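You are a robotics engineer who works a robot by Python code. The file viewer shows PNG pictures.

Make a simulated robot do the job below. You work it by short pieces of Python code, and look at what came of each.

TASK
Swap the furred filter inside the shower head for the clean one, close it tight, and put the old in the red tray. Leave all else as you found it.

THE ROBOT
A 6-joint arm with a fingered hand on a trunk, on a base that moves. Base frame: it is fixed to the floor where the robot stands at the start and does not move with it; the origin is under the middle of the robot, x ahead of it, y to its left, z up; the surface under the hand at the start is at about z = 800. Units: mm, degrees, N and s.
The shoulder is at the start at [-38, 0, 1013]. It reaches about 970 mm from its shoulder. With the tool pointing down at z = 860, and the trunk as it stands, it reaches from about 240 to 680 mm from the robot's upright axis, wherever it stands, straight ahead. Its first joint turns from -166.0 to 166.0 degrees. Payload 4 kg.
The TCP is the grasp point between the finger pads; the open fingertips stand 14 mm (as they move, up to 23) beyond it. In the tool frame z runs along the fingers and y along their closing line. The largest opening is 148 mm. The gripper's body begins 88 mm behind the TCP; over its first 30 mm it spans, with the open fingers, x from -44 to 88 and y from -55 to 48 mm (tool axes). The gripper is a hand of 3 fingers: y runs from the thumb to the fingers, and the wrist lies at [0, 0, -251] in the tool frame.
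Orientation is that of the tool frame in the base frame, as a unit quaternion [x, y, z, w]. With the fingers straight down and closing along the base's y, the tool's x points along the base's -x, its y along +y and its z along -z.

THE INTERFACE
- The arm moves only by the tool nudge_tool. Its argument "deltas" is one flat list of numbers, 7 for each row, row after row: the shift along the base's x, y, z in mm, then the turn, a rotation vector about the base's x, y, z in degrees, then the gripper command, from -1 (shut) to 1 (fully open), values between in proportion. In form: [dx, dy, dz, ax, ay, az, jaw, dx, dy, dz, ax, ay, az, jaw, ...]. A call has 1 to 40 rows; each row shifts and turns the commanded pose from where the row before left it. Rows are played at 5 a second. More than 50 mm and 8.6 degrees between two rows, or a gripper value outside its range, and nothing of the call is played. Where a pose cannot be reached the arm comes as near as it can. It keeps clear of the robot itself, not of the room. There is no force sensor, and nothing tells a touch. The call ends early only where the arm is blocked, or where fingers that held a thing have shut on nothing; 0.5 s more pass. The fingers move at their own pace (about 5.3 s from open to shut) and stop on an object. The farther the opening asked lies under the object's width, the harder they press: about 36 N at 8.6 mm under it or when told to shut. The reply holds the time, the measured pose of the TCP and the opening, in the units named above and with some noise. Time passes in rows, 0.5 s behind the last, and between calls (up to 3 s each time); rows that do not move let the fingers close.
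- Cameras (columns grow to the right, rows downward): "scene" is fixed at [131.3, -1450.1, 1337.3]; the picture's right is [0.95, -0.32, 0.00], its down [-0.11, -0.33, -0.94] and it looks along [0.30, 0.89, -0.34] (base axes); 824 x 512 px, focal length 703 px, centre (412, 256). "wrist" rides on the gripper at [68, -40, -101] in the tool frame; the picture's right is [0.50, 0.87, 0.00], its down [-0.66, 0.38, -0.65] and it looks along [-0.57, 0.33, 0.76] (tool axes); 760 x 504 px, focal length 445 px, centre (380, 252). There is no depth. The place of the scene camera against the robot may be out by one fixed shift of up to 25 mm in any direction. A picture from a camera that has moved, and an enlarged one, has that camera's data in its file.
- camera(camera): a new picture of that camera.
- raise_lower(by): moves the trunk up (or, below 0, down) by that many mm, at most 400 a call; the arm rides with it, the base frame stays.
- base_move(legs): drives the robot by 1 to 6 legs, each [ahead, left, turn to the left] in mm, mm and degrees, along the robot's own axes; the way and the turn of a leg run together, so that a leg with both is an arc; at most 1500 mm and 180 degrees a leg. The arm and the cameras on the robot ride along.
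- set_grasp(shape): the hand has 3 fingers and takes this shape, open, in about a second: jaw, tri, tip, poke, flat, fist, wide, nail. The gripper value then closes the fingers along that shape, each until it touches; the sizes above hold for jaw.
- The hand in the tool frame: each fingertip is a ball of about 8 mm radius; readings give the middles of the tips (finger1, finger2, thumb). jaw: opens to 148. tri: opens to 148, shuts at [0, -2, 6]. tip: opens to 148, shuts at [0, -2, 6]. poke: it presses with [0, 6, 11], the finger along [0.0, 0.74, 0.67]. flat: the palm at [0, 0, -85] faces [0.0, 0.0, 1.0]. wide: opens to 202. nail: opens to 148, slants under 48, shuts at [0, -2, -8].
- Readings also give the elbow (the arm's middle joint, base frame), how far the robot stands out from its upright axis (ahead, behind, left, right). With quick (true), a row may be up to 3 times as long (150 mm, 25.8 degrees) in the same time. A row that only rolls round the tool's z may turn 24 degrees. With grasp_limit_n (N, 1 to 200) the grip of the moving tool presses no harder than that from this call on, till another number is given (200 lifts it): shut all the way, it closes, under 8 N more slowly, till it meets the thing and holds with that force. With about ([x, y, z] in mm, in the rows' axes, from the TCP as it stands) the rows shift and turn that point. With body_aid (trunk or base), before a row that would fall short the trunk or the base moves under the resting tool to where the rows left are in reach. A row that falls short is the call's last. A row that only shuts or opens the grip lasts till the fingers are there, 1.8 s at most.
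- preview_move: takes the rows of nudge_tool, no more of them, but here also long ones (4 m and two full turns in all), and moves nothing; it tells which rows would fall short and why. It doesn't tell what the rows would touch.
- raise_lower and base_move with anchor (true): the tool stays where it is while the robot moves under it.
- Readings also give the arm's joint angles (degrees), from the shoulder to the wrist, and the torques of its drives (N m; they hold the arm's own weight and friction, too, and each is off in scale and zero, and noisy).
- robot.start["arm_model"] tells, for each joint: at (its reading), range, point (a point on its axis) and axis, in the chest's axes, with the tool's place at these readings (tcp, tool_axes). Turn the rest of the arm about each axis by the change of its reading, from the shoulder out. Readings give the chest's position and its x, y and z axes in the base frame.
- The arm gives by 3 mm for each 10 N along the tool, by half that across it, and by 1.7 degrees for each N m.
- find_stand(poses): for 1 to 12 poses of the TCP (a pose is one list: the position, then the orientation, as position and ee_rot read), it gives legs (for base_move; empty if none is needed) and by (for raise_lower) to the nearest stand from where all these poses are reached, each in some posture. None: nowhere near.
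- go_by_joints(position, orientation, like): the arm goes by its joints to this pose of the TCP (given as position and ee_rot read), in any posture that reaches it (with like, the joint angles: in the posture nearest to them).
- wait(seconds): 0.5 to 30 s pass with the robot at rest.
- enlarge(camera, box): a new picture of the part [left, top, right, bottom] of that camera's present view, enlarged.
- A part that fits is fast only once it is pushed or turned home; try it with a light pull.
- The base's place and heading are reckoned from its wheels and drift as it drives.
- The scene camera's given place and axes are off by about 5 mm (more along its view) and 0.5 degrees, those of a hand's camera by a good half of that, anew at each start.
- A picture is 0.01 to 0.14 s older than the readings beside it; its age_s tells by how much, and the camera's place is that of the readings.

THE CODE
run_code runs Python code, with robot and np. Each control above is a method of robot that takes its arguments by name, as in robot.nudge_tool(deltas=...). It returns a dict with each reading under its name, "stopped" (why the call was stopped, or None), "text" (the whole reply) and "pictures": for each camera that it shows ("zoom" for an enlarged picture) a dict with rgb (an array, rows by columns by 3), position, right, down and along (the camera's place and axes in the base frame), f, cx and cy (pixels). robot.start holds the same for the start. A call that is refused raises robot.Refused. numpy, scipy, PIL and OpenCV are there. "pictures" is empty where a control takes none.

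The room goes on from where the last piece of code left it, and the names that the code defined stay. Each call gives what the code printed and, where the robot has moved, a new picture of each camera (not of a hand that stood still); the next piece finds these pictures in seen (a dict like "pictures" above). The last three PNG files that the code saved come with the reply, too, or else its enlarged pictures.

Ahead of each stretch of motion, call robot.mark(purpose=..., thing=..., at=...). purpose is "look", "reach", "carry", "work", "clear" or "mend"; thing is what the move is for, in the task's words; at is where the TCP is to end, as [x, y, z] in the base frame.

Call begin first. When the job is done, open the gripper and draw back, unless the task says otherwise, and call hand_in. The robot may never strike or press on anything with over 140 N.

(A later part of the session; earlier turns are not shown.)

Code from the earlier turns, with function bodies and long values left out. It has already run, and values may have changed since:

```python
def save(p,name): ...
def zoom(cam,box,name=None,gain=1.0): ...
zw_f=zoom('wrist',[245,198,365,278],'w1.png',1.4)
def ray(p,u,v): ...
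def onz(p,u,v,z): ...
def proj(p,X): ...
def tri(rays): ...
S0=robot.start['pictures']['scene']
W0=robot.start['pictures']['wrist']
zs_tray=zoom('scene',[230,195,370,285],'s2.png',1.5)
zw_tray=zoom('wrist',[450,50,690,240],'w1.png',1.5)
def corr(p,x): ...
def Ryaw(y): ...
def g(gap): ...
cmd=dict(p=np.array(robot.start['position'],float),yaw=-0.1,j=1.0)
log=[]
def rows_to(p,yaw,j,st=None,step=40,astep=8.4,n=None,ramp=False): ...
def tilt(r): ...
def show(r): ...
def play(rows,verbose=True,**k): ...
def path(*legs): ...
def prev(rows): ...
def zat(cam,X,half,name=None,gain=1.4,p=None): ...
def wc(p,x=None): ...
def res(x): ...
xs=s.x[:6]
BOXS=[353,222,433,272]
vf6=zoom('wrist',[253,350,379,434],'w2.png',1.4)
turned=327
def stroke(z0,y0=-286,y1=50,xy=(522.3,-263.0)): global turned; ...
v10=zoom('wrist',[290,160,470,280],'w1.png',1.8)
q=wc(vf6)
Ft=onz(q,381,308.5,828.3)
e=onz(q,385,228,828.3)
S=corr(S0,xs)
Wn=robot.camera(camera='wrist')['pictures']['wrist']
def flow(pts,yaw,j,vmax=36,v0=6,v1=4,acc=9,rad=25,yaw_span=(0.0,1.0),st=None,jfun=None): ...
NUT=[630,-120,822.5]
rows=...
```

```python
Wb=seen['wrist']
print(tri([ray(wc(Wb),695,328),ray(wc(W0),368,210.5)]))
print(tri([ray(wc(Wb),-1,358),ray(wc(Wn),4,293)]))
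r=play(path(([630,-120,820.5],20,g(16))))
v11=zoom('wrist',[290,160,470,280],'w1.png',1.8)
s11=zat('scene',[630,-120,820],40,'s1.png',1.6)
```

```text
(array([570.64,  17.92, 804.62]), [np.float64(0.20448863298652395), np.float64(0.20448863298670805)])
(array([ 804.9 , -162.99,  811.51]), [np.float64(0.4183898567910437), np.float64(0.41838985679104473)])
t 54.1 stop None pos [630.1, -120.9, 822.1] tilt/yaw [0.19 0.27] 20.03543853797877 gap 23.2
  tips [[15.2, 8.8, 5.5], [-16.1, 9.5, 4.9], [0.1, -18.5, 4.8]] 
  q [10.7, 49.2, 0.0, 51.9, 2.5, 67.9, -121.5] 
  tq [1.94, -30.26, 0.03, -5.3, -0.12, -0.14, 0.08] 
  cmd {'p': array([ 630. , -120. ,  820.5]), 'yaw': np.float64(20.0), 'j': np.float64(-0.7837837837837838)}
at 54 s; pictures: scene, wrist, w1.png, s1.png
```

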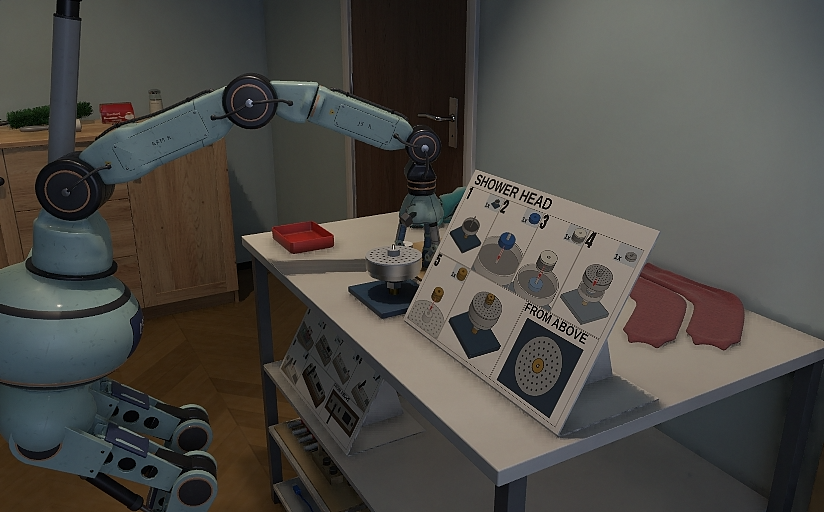

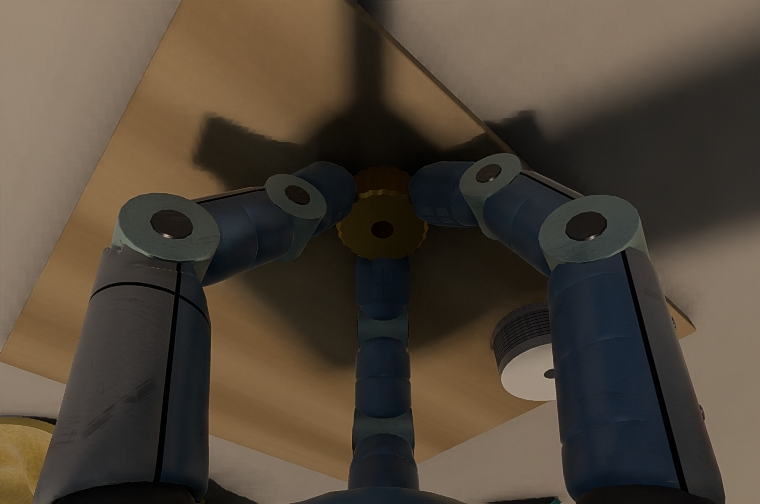

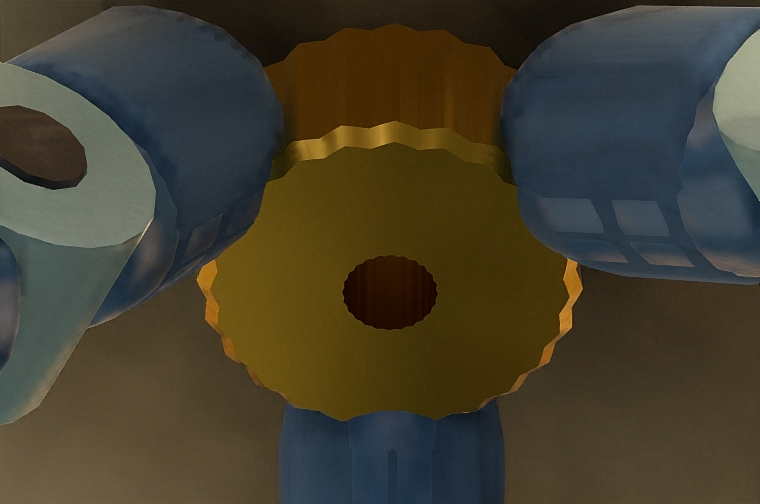

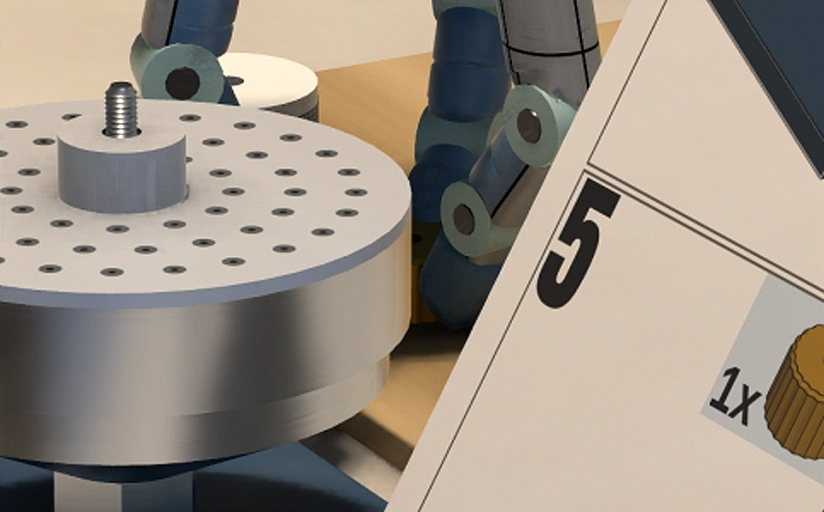

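```python
robot.mark(purpose='clear',thing='brass nut of the shower head',at=[630,-120,822])
r=play([[0,0,0,0,0,0,g(38)]],verbose=False)
YW=-47.5
AX=np.array([522.3,-262.4])
robot.mark(purpose='reach',thing='face plate of the shower head',at=[*AX,890])
rows=flow([[630,-120,885],[605,-155,955],[*AX,955],[*AX,890]],YW,g(124),vmax=24,v0=4,v1=3,acc=6,rad=[30,30,25],yaw_span=(0.06,0.8))
Pk=cmd['p']+np.cumsum(np.array(rows)[:,:3],0)
for i,p in enumerate(Pk): print(i,p,'gap~',min(124,38+5.6*(i+1)))
r=play(rows)
v12=zoom('wrist',[290,200,470,320],'w1.png',1.8)
s12=zoom('scene',[333,215,453,290],'s1.png',1.6)
```

```text
0 [ 630.   -120.    827.36] gap~ 43.6
1 [ 630.   -120.    840.04] gap~ 49.2
2 [ 629.95 -120.07  858.56] gap~ 54.8
3 [ 628.09 -122.68  881.51] gap~ 60.4
4 [ 623.16 -129.58  903.54] gap~ 66.0
5 [ 616.12 -139.43  923.86] gap~ 71.6
6 [ 607.73 -151.01  942.55] gap~ 77.19999999999999
7 [ 595.25 -167.6   953.37] gap~ 82.8
8 [ 580.93 -186.26  955.  ] gap~ 88.4
9 [ 566.5 -205.   955. ] gap~ 94.0
10 [ 552.07 -223.74  955.  ] gap~ 99.6
11 [ 537.63 -242.49  955.  ] gap~ 105.19999999999999
12 [ 525.39 -258.38  947.43] gap~ 110.8
13 [ 522.3  -262.4   929.81] gap~ 116.39999999999999
14 [ 522.3  -262.4   914.61] gap~ 122.0
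15 [ 522.3  -262.4   902.91] gap~ 124
16 [ 522.3  -262.4   894.71] gap~ 124
17 [ 522.3 -262.4  890. ] gap~ 124
t 59.4 stop None pos [522.4, -262.3, 890.5] tilt/yaw [0.15 0.06] -47.18005830257912 gap 125.0
  tips [[61.6, 35.9, 6.5], [-61.1, 35.1, 5.8], [0.5, -69.1, 6.3]] 
  q [26.6, 34.7, 0.0, 70.5, 5.4, 65.0, -71.2] 
  tq [3.17, -30.16, 0.03, -5.68, -0.08, -0.05, -0.01] 
  cmd {'p': array([ 522.3, -262.4,  890. ]), 'yaw': np.float64(-47.5), 'j': np.float64(0.6756756756756757)}
at 59 s; pictures: scene, wrist, w1.png, s1.png
```

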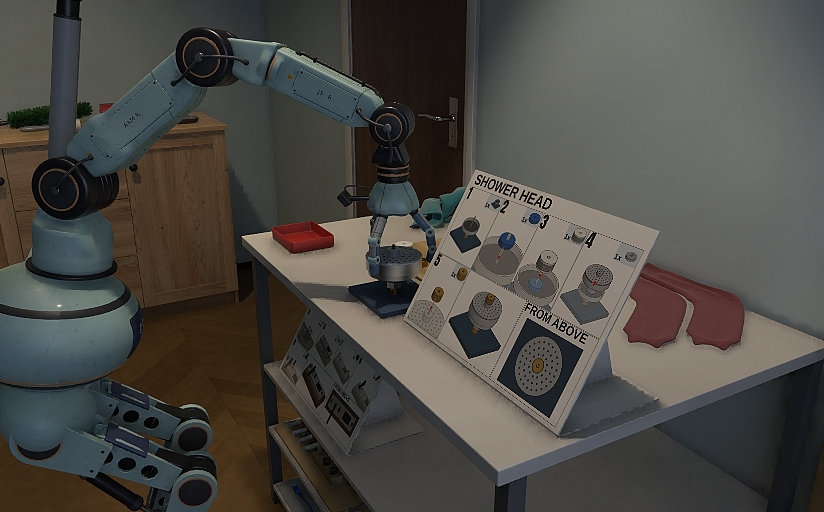

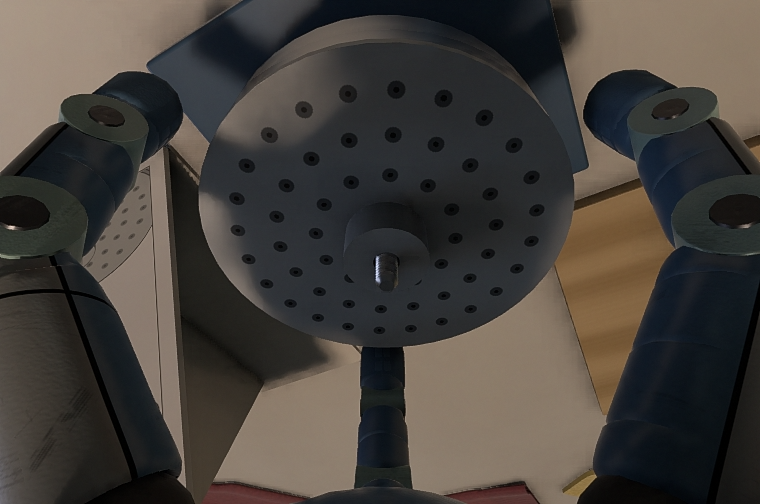

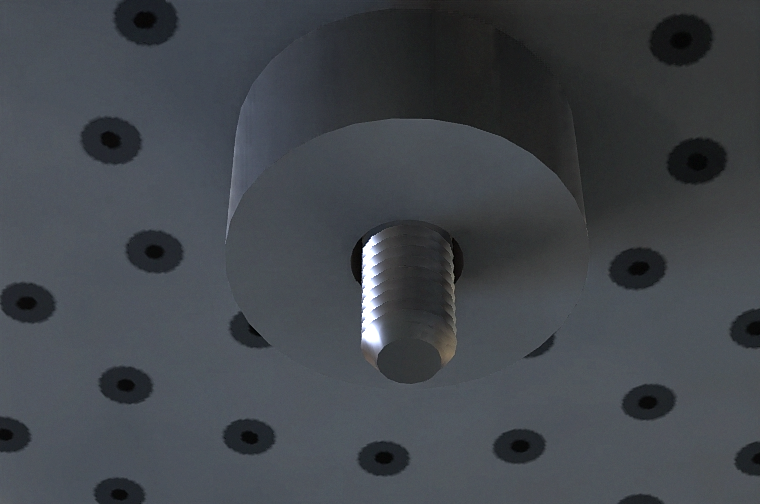

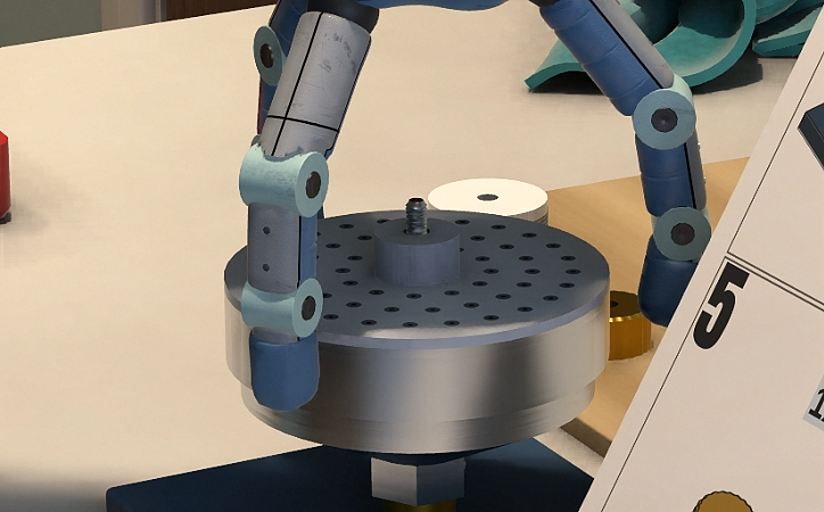

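```python
W12=seen['wrist']; v12b=zoom('wrist',[110,0,650,360]); r12=r; cmd12=dict(cmd)
AX=np.array([523.2,-261.7])
r=play(path(([*AX,890],YW,g(99)),([*AX,890],YW,g(99))))
v13=zoom('wrist',[290,200,470,320],'w1.png',1.8)
v13b=zoom('wrist',[110,0,650,360],'w2.png',1.8)
s13=zoom('scene',[333,215,453,290],'s1.png',1.6)
```

```text
t 60.3 stop None pos [522.9, -262.6, 891.5] tilt/yaw [0. 0.] -47.17998034148662 gap 101.1
  tips [[50.4, 27.8, 5.4], [-49.3, 28.4, 5.9], [0.3, -59.5, 5.9]] 
  q [26.5, 34.8, 0.0, 70.2, 5.3, 65.2, -71.1] 
  tq [3.98, -28.96, -0.11, -6.22, -0.25, 0.06, 0.05] 
  cmd {'p': array([ 523.2, -261.7,  890. ]), 'yaw': np.float64(-47.5), 'j': np.float64(0.33783783783783794)}
at 60 s; pictures: scene, wrist, w1.png, w2.png, s1.png
```

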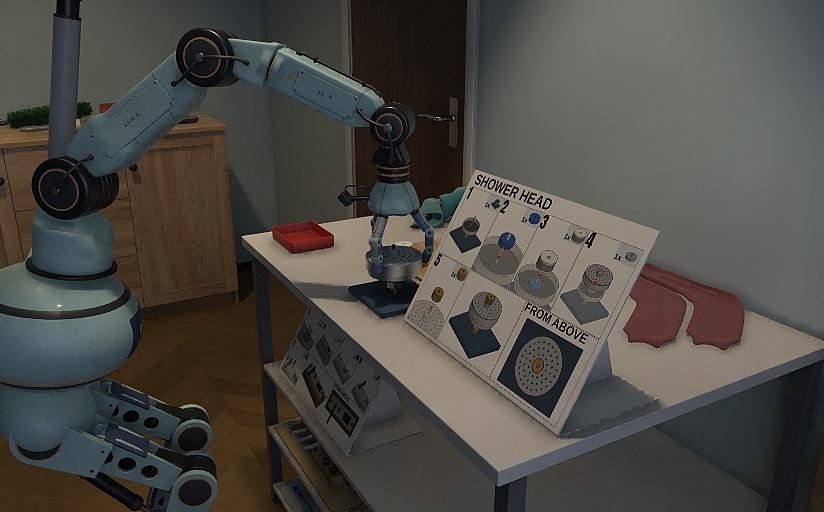

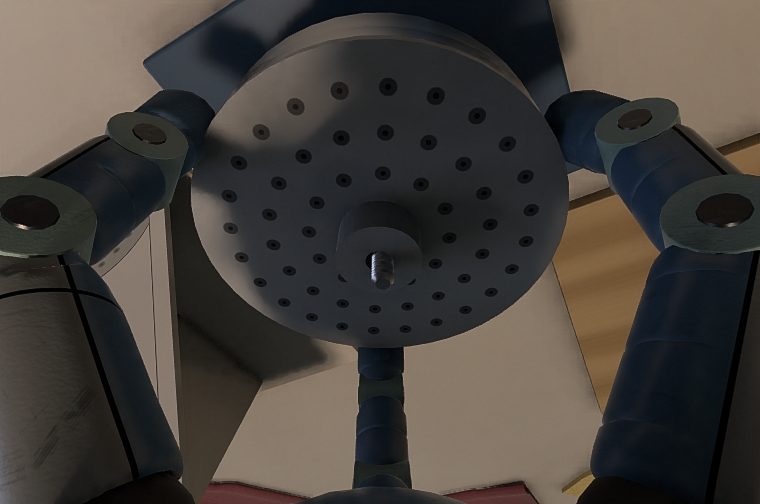

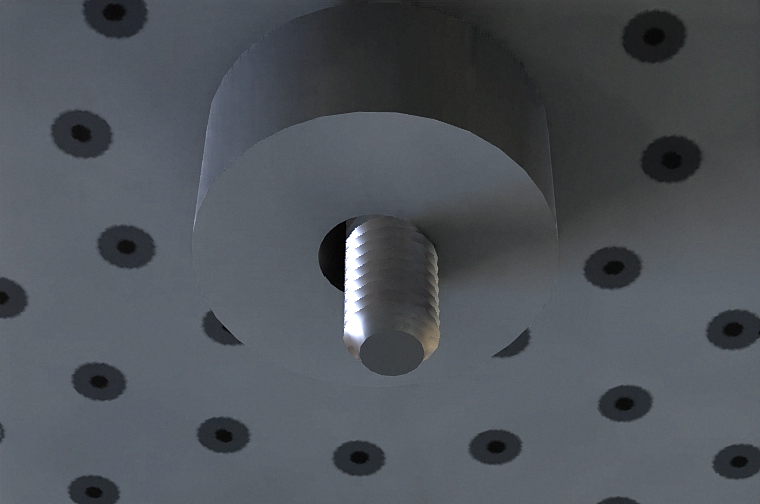

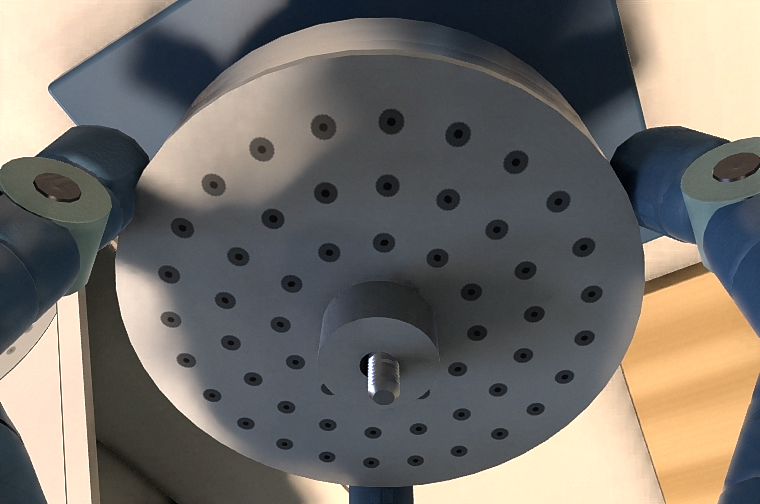

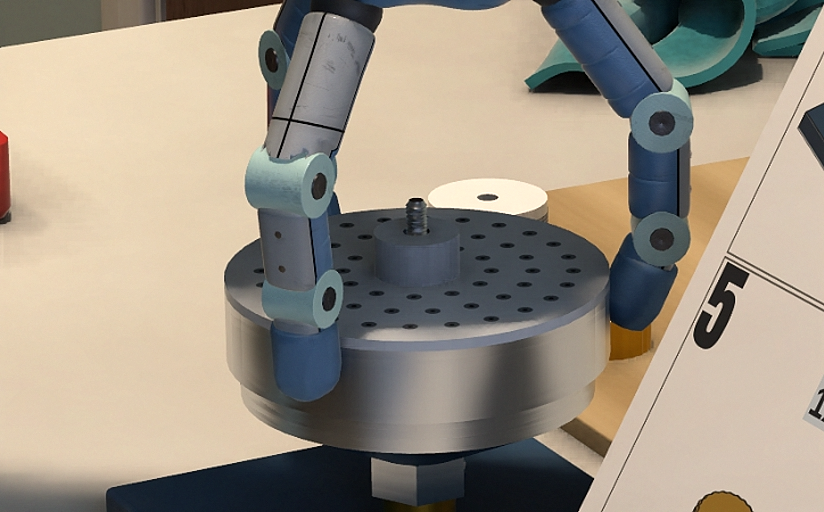

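```python
PL=[478,-65,822]
robot.mark(purpose='carry',thing='face plate of the shower head',at=PL)
AXP=np.array([523.5,-260.9])
rows=path(([*AXP,891.5],YW,g(99)))
rows+=flow([[*AXP,952]],YW,g(99),vmax=12,v0=3,v1=5,acc=3,st=dict(p=[*AXP,891.5],yaw=YW))
r=play(rows)
v14=zoom('wrist',[290,200,470,320],'w1.png',1.8)
s14=zoom('scene',[333,215,453,290],'s1.png',1.6)
s14b=zoom('scene',[353,232,433,282],'s2.png',1.6)
```

```text
t 62.5 stop None pos [523.6, -261.5, 952.6] tilt/yaw [0.15 0.06] -47.285081057078486 gap 102.0
  tips [[51.3, 28.1, 6.6], [-51.2, 27.6, 5.5], [-0.1, -61.1, 6.6]] 
  q [26.9, 31.8, 0.0, 65.2, 5.2, 73.1, -70.7] 
  tq [3.3, -29.45, -0.02, -6.92, -0.05, 0.08, -0.04] 
  cmd {'p': array([ 523.5, -260.9,  952. ]), 'yaw': np.float64(-47.5), 'j': np.float64(0.33783783783783794)}
at 62 s; pictures: scene, wrist, w1.png, s1.png, s2.png
```

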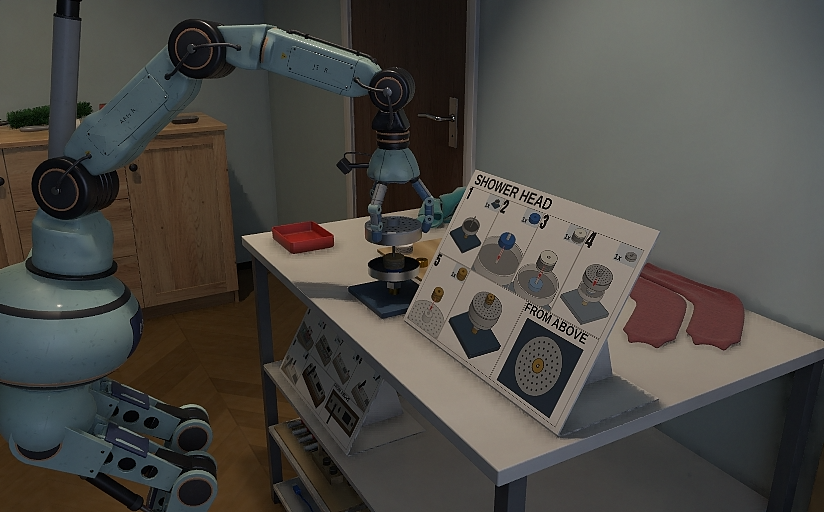

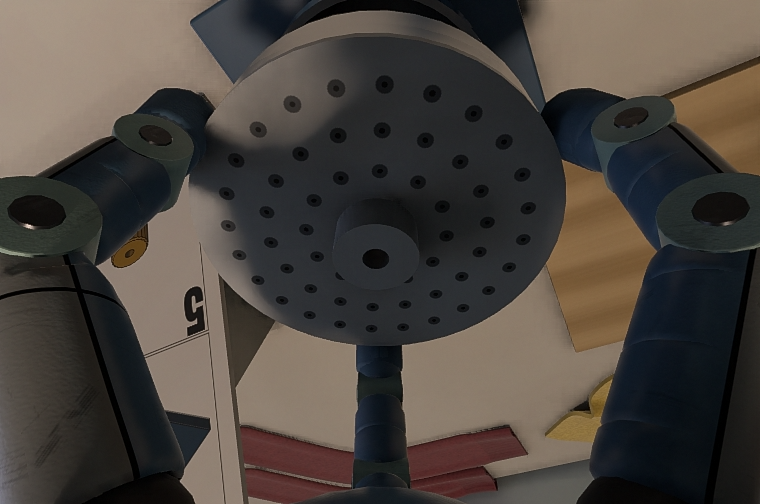

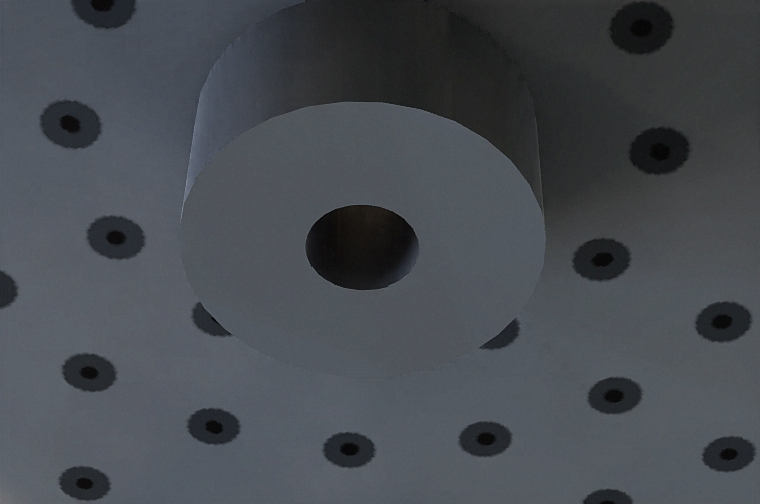

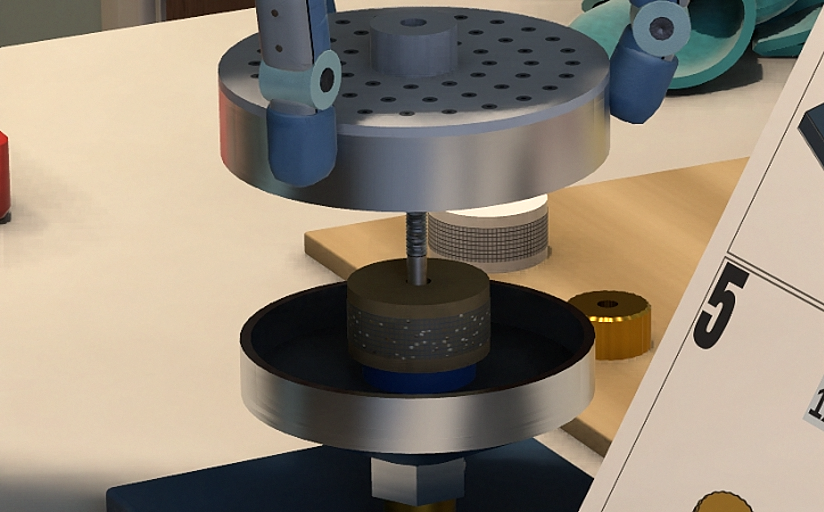

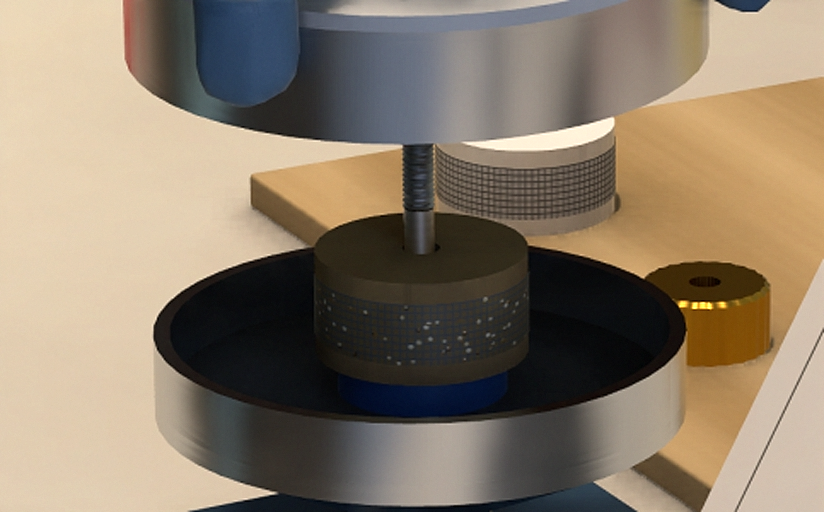

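```python
PL=[478,-65,819.5]
r=play(flow([[510,-200,955],[478,-65,920],PL],YW,g(99),vmax=28,v0=4,v1=2,acc=6,rad=[30,45]))
v15=zoom('wrist',[290,200,470,320],'w1.png',1.8)
s15=zat('scene',[478,-65,820],60,'s1.png',1.6)
```

```text
t 66.1 stop None pos [478.3, -64.9, 820.6] tilt/yaw [-0.14 -0.31] -47.284624384791144 gap 101.4
  tips [[51.9, 27.0, 5.9], [-50.6, 26.3, 5.5], [0.4, -61.1, 6.0]] 
  q [7.5, 25.3, 0.0, 99.4, 1.8, 44.4, -51.4] 
  tq [1.92, -23.53, -0.11, -3.97, -0.1, -0.08, 0.02] 
  cmd {'p': array([478. , -65. , 819.5]), 'yaw': np.float64(-47.5), 'j': np.float64(0.33783783783783794)}
at 66 s; pictures: scene, wrist, w1.png, s1.png
```

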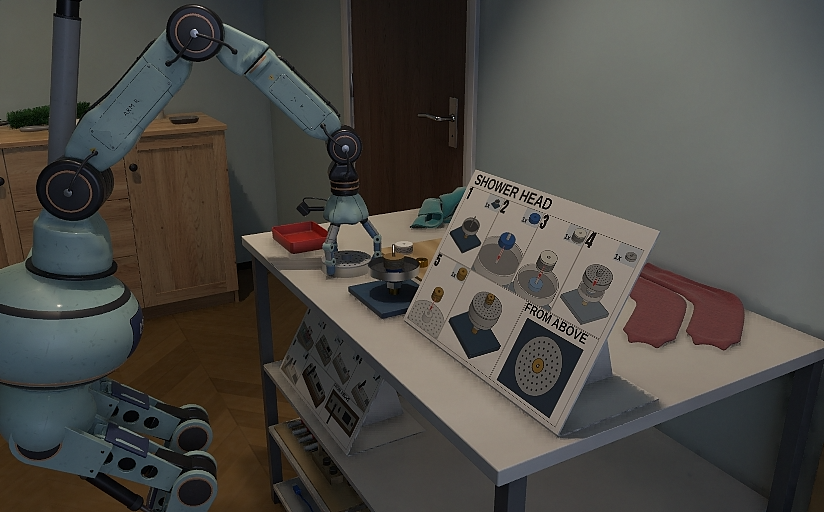

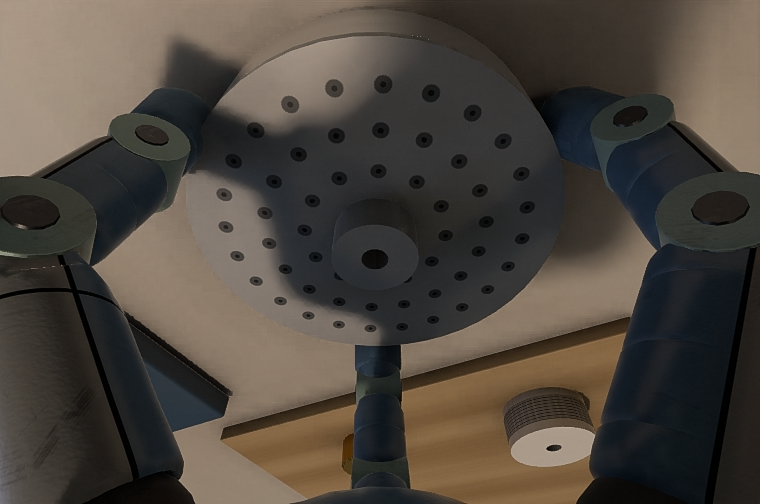

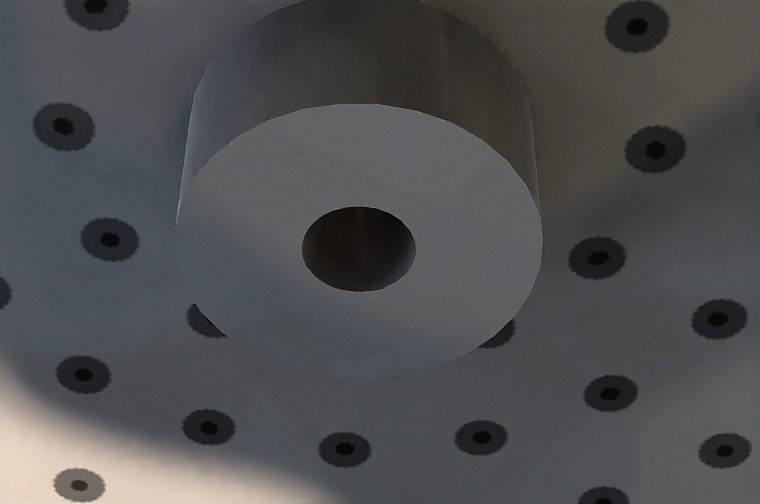

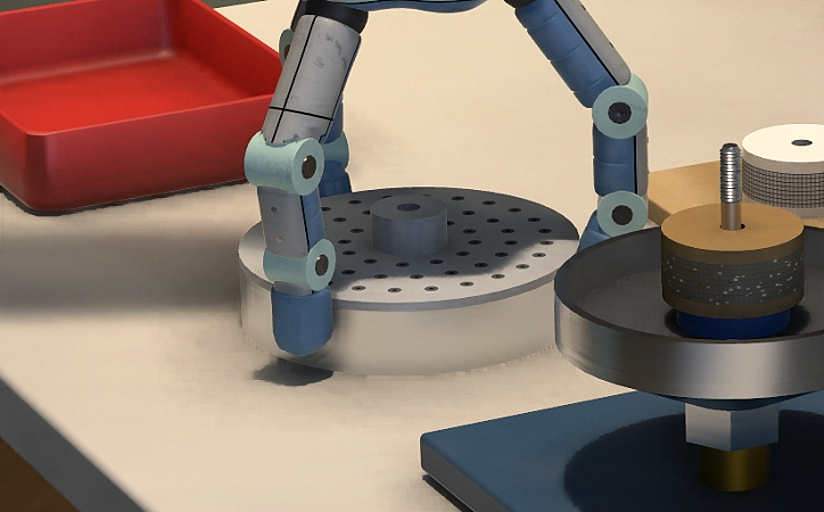

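```python
BOXP=[353,226,433,276]
s_old=zoom('scene',BOXP,'s2.png',1.6)
vf15=zoom('wrist',[490,385,616,469])
robot.mark(purpose='clear',thing='face plate of the shower head',at=PL)
r=play([[0,0,0,0,0,0,g(117)]],verbose=False)
AX=np.array([523.0,-261.7])
robot.mark(purpose='reach',thing='furred filter',at=[*AX,889.5])
rows=flow([[478,-65,915],[505,-185,955],[*AX,955],[*AX,889.5]],YW,g(53),vmax=28,v0=5,v1=3,acc=6,rad=[50,30,22],jfun=lambda p:g(53) if p[2]>852 else g(117))
r=play(rows)
v16=zoom('wrist',[260,150,500,310],'w1.png',1.8)
s16=zoom('scene',BOXP,'s1.png',1.6)
```

```text
t 71.2 stop None pos [522.5, -261.0, 890.7] tilt/yaw [ 0.1  -0.05] -47.28504541604389 gap 52.5
  tips [[29.5, 17.5, 7.5], [-28.7, 16.7, 5.8], [0.0, -35.0, 5.9]] 
  q [26.5, 34.8, 0.0, 70.3, 5.4, 65.1, -71.1] 
  tq [3.73, -29.83, -0.05, -6.0, -0.06, -0.12, -0.02] 
  cmd {'p': array([ 523. , -261.7,  889.5]), 'yaw': np.float64(-47.5), 'j': np.float64(-0.28378378378378377)}
at 71 s; pictures: scene, wrist, s2.png, w1.png, s1.png
```

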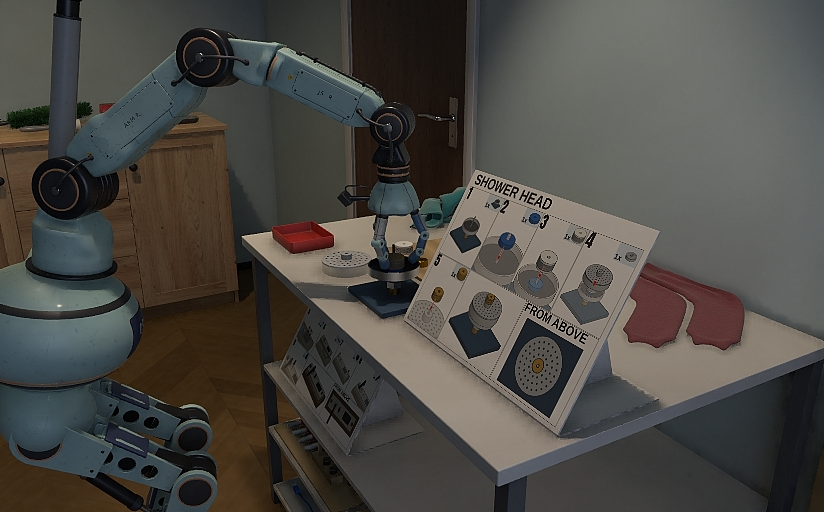

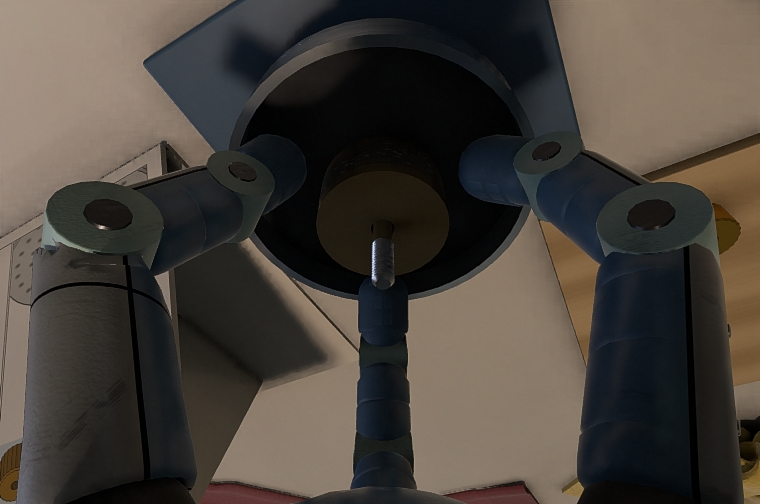

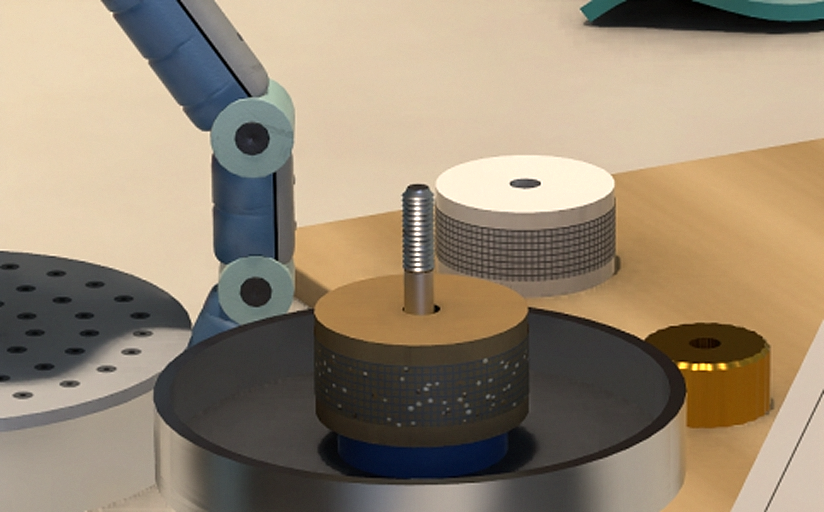

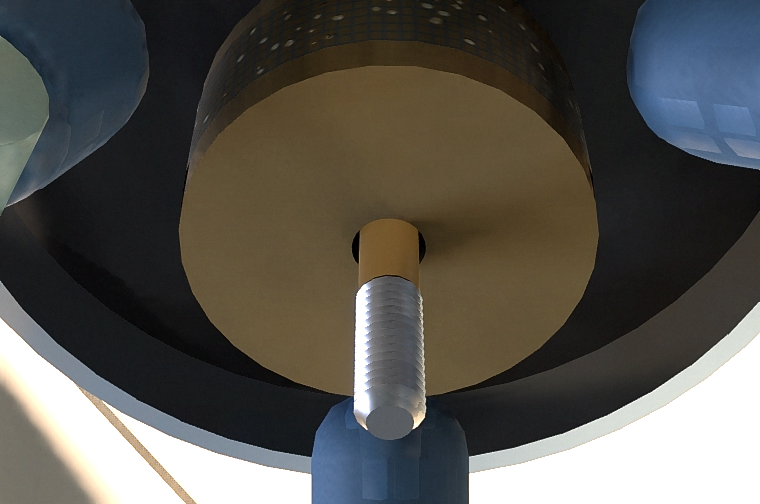

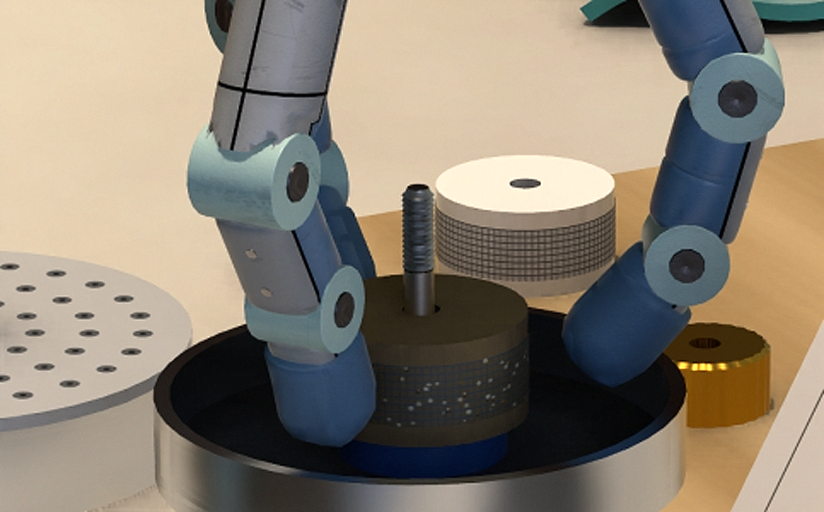

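```python
W16=seen['wrist']
r=play(path(([*AX,889.5],YW,g(33))))
v17=zoom('wrist',[260,150,500,310],'w2.png',1.8)
TC=np.mean([onz(wc(zw_tray),*uv,828) for uv in [(322,58),(478,470)]],0); print('tray centre',TC,[onz(wc(zw_tray),*uv,828) for uv in [(322,58),(145,365),(478,470)]])
robot.mark(purpose='carry',thing='furred filter',at=[float(TC[0]),float(TC[1]),822])
r=play(flow([[*AX,945]],YW,g(33),vmax=12,v0=2,v1=5,acc=3))
v18=zoom('wrist',[260,150,500,310],'w1.png',1.8)
s18=zoom('scene',[353,216,433,266],'s1.png',1.6)
```

```text
t 72.5 stop None pos [522.2, -260.9, 890.5] tilt/yaw [ 0.1  -0.05] -47.28504541604389 gap 36.5
  tips [[20.9, 12.2, 4.4], [-21.3, 12.6, 5.0], [0.1, -23.6, 5.3]] 
  q [26.5, 34.7, 0.0, 70.4, 5.4, 65.1, -71.1] 
  tq [3.86, -30.22, -0.22, -6.68, -0.09, -0.17, 0.02] 
  cmd {'p': array([ 523. , -261.7,  889.5]), 'yaw': np.float64(-47.5), 'j': np.float64(-0.5540540540540541)}
tray centre [420.77 139.34 828.  ] [array([381.41,  64.28, 828.  ]), array([484.49,  84.45, 828.  ]), array([460.13, 214.39, 828.  ])]
t 74.6 stop None pos [522.7, -260.4, 945.3] tilt/yaw [ 0.1  -0.05] -47.389984217849474 gap 35.9
  tips [[20.9, 12.2, 4.4], [-22.4, 12.3, 4.7], [0.1, -23.6, 5.3]] 
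  q [27.0, 32.0, 0.0, 66.0, 5.2, 72.3, -70.9] 
  tq [3.51, -28.53, -0.24, -6.74, -0.02, 0.0, 0.03] 
  cmd {'p': array([ 523. , -261.7,  945. ]), 'yaw': np.float64(-47.5), 'j': np.float64(-0.5540540540540541)}
at 75 s; pictures: scene, wrist, w2.png, w1.png, s1.png
```

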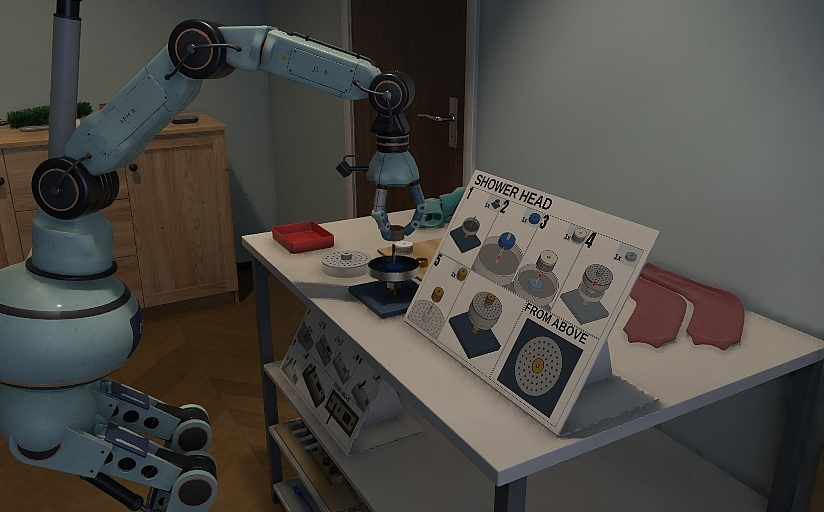

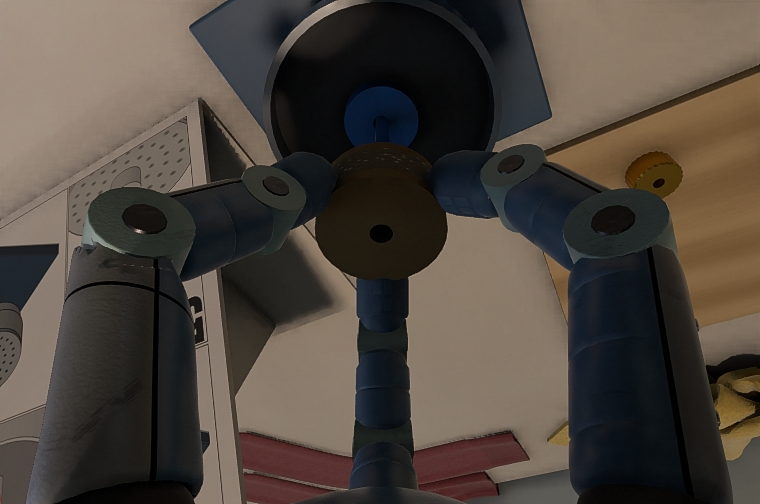

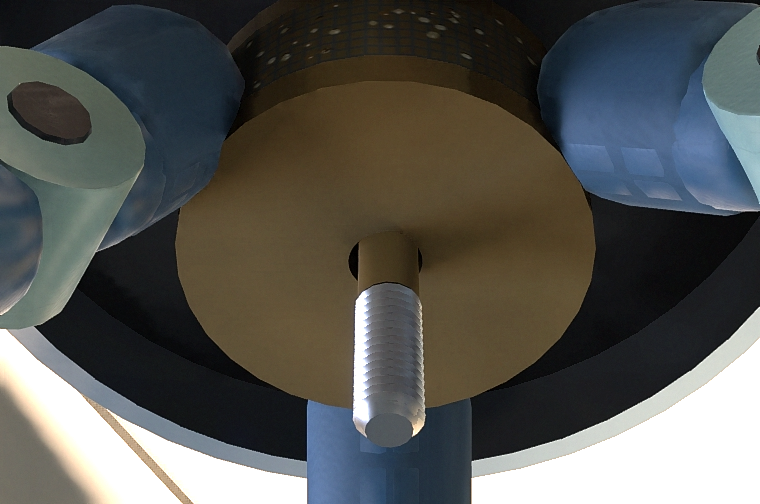

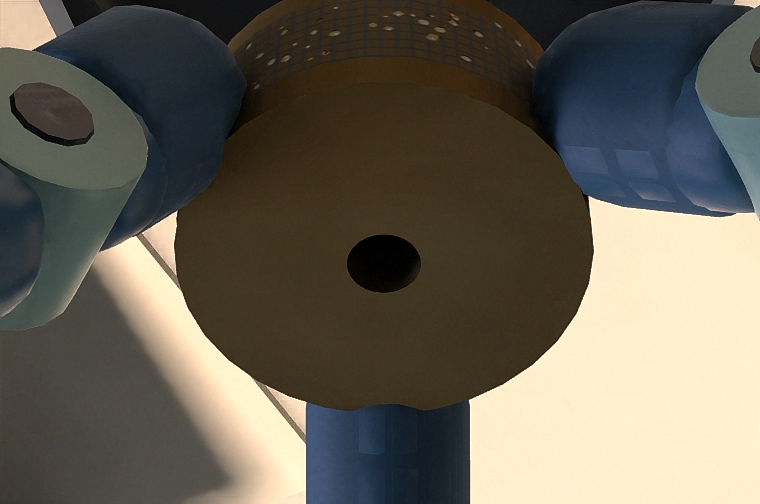

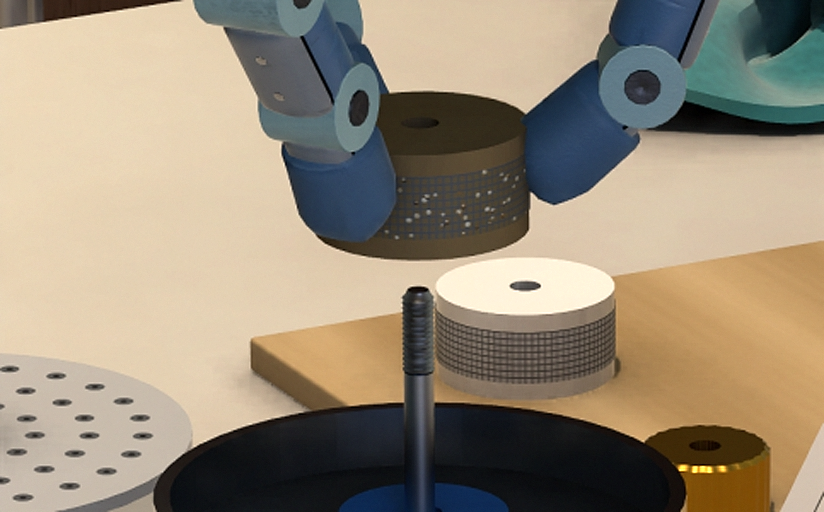

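```python
W18=seen['wrist']; v18b=zoom('wrist',[260,60,500,220]); vn18=zoom('wrist',[595,135,715,215])
zt=corr(zs_tray,xs); wt=wc(zw_tray,np.array([-1.5,0,-9.5,0,0,0]))
Cs=[tri([ray(zt,*a),ray(wt,*b)]) for a,b in [((368,268),(322,58)),((603,230),(146,364)),((484,150),(478,468))]]
print(Cs)
TC=(Cs[0][0]+Cs[2][0])/2; print(TC)
assert np.linalg.norm(TC[:2]-[421,139])<8
TP=[TC[0],TC[1],819.5]
r=play(flow([[TC[0],TC[1],940],TP],YW,g(33),vmax=36,v0=5,v1=2,acc=7,rad=[60]))
v19=zoom('wrist',[260,150,500,310],'w1.png',1.8)
s19=zat('scene',[TC[0],TC[1],830],50,'s1.png',1.6)
```

```text
[(array([379.86,  62.67, 831.08]), [np.float64(2.2774317926753476), np.float64(2.277431792675365)]), (array([482.52,  84.45, 829.32]), [np.float64(0.4052467334736214), np.float64(0.40524673347393536)]), (array([458.95, 217.61, 827.37]), [np.float64(1.062304618120132), np.float64(1.0623046181203017)])]
[419.41 140.14 829.22]
t 79.1 stop None pos [419.7, 137.8, 821.4] tilt/yaw [ 0.1  -0.05] -47.389984217849474 gap 36.6
  tips [[20.9, 12.2, 4.4], [-22.4, 12.3, 4.7], [0.1, -23.6, 5.3]] 
  q [-17.6, 20.8, 0.0, 108.7, -5.2, 40.1, -21.5] 
  tq [0.67, -19.45, -0.09, -3.07, -0.04, -0.16, 0.04] 
  cmd {'p': array([419.41, 140.14, 819.5 ]), 'yaw': np.float64(-47.5), 'j': np.float64(-0.5540540540540541)}
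at 79 s; pictures: scene, wrist, w1.png, s1.png
```

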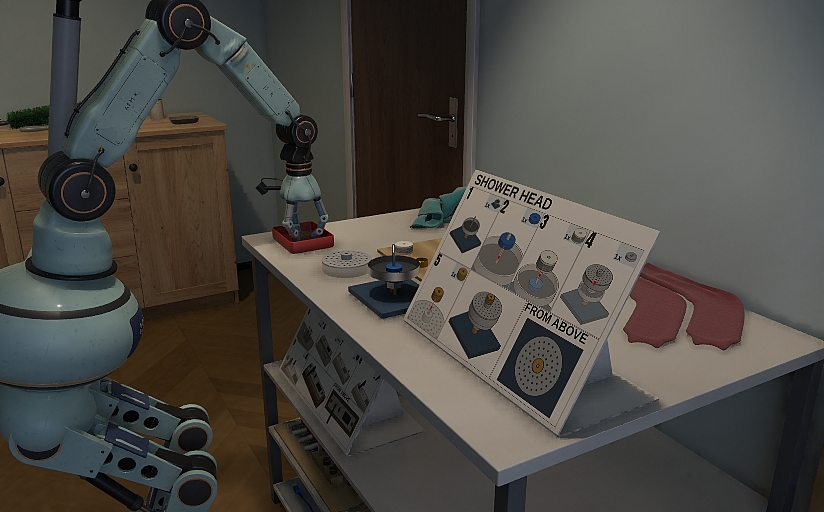

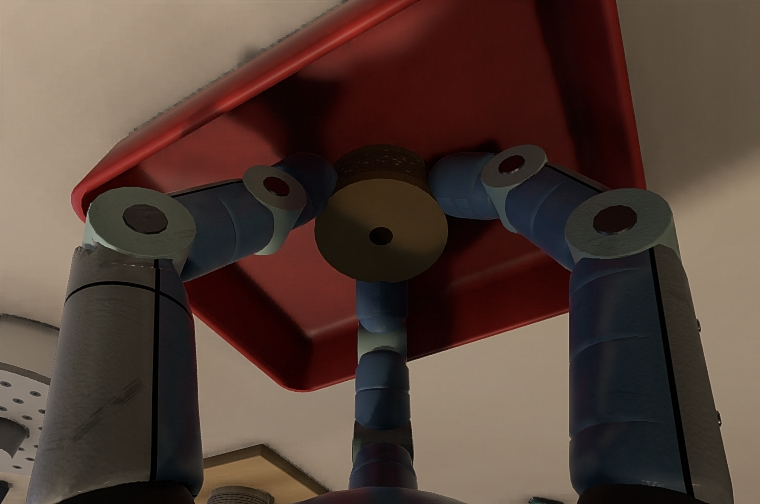

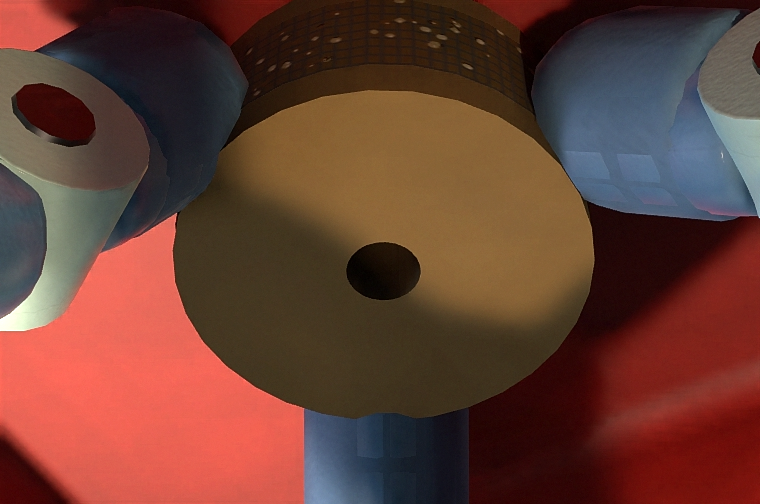

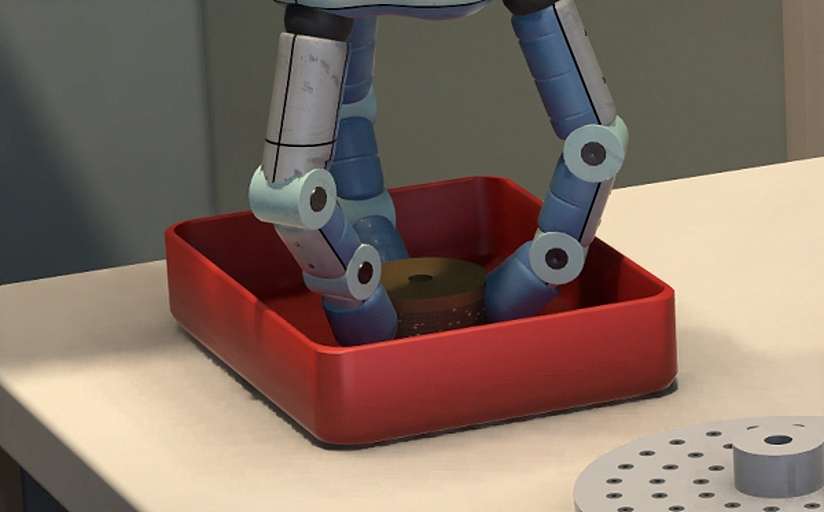

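```python
xw=np.array([-1.3,0,-9.5,0,0,0])
q=corr(s16,xs); a=onz(q,705,343,821.6); b=onz(q,525,183.5,828); print(a,b,b-a+[630,-120,0],onz(q,418,187,915.8))
u=(553.5-490)*760/126; v=(448-385)*6
c=onz(wc(vf15),u,v,828); d=onz(wc(zw_f),377.5,290,828); print(c,d)
CF=np.mean([(b-a+[630,-120,0])[:2],c[:2],d[:2]],0); print(CF)
assert np.linalg.norm(CF-[621,-24])<5
robot.mark(purpose='clear',thing='furred filter',at=[float(x) for x in TP])
r=play([[0,0,0,0,0,0,g(48)]],verbose=False)
robot.mark(purpose='reach',thing='clean filter',at=[float(CF[0]),float(CF[1]),826])
rows=flow([[TP[0],TP[1],890],[*CF,890],[*CF,826]],YW,g(58),vmax=36,v0=5,v1=3,acc=7,rad=[35,35])
z=cmd['p'][2]; up=False
for row in rows:
    z+=row[2]; up=up or z>850; row[6]=g(58) if up else g(48)
r=play(rows)
v20=zoom('wrist',[260,150,500,310],'w1.png',1.4)
s20=zoom('scene',BOXP,'s1.png',1.6)
```

```text
[ 630.12 -116.95  821.6 ] [621.05 -23.82 828.  ] [620.94 -26.87   6.4 ] [ 521.57 -262.98  915.8 ]
[623.48 -23.37 828.  ] [622.63 -25.27 828.  ]
[622.35 -25.17]
t 83.9 stop None pos [622.4, -27.1, 824.4] tilt/yaw [-0.1   0.05] -47.28504541604389 gap 57.2
  tips [[33.1, 18.8, 5.7], [-32.5, 19.2, 6.6], [-0.3, -36.2, 6.6]] 
  q [2.4, 45.2, 0.0, 59.0, 0.5, 64.8, -45.3] 
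  tq [1.83, -33.88, -0.21, -6.26, -0.02, -0.07, -0.01] 
  cmd {'p': array([622.35, -25.17, 826.  ]), 'yaw': np.float64(-47.5), 'j': np.float64(-0.21621621621621623)}
at 84 s; pictures: scene, wrist, w1.png, s1.png
```

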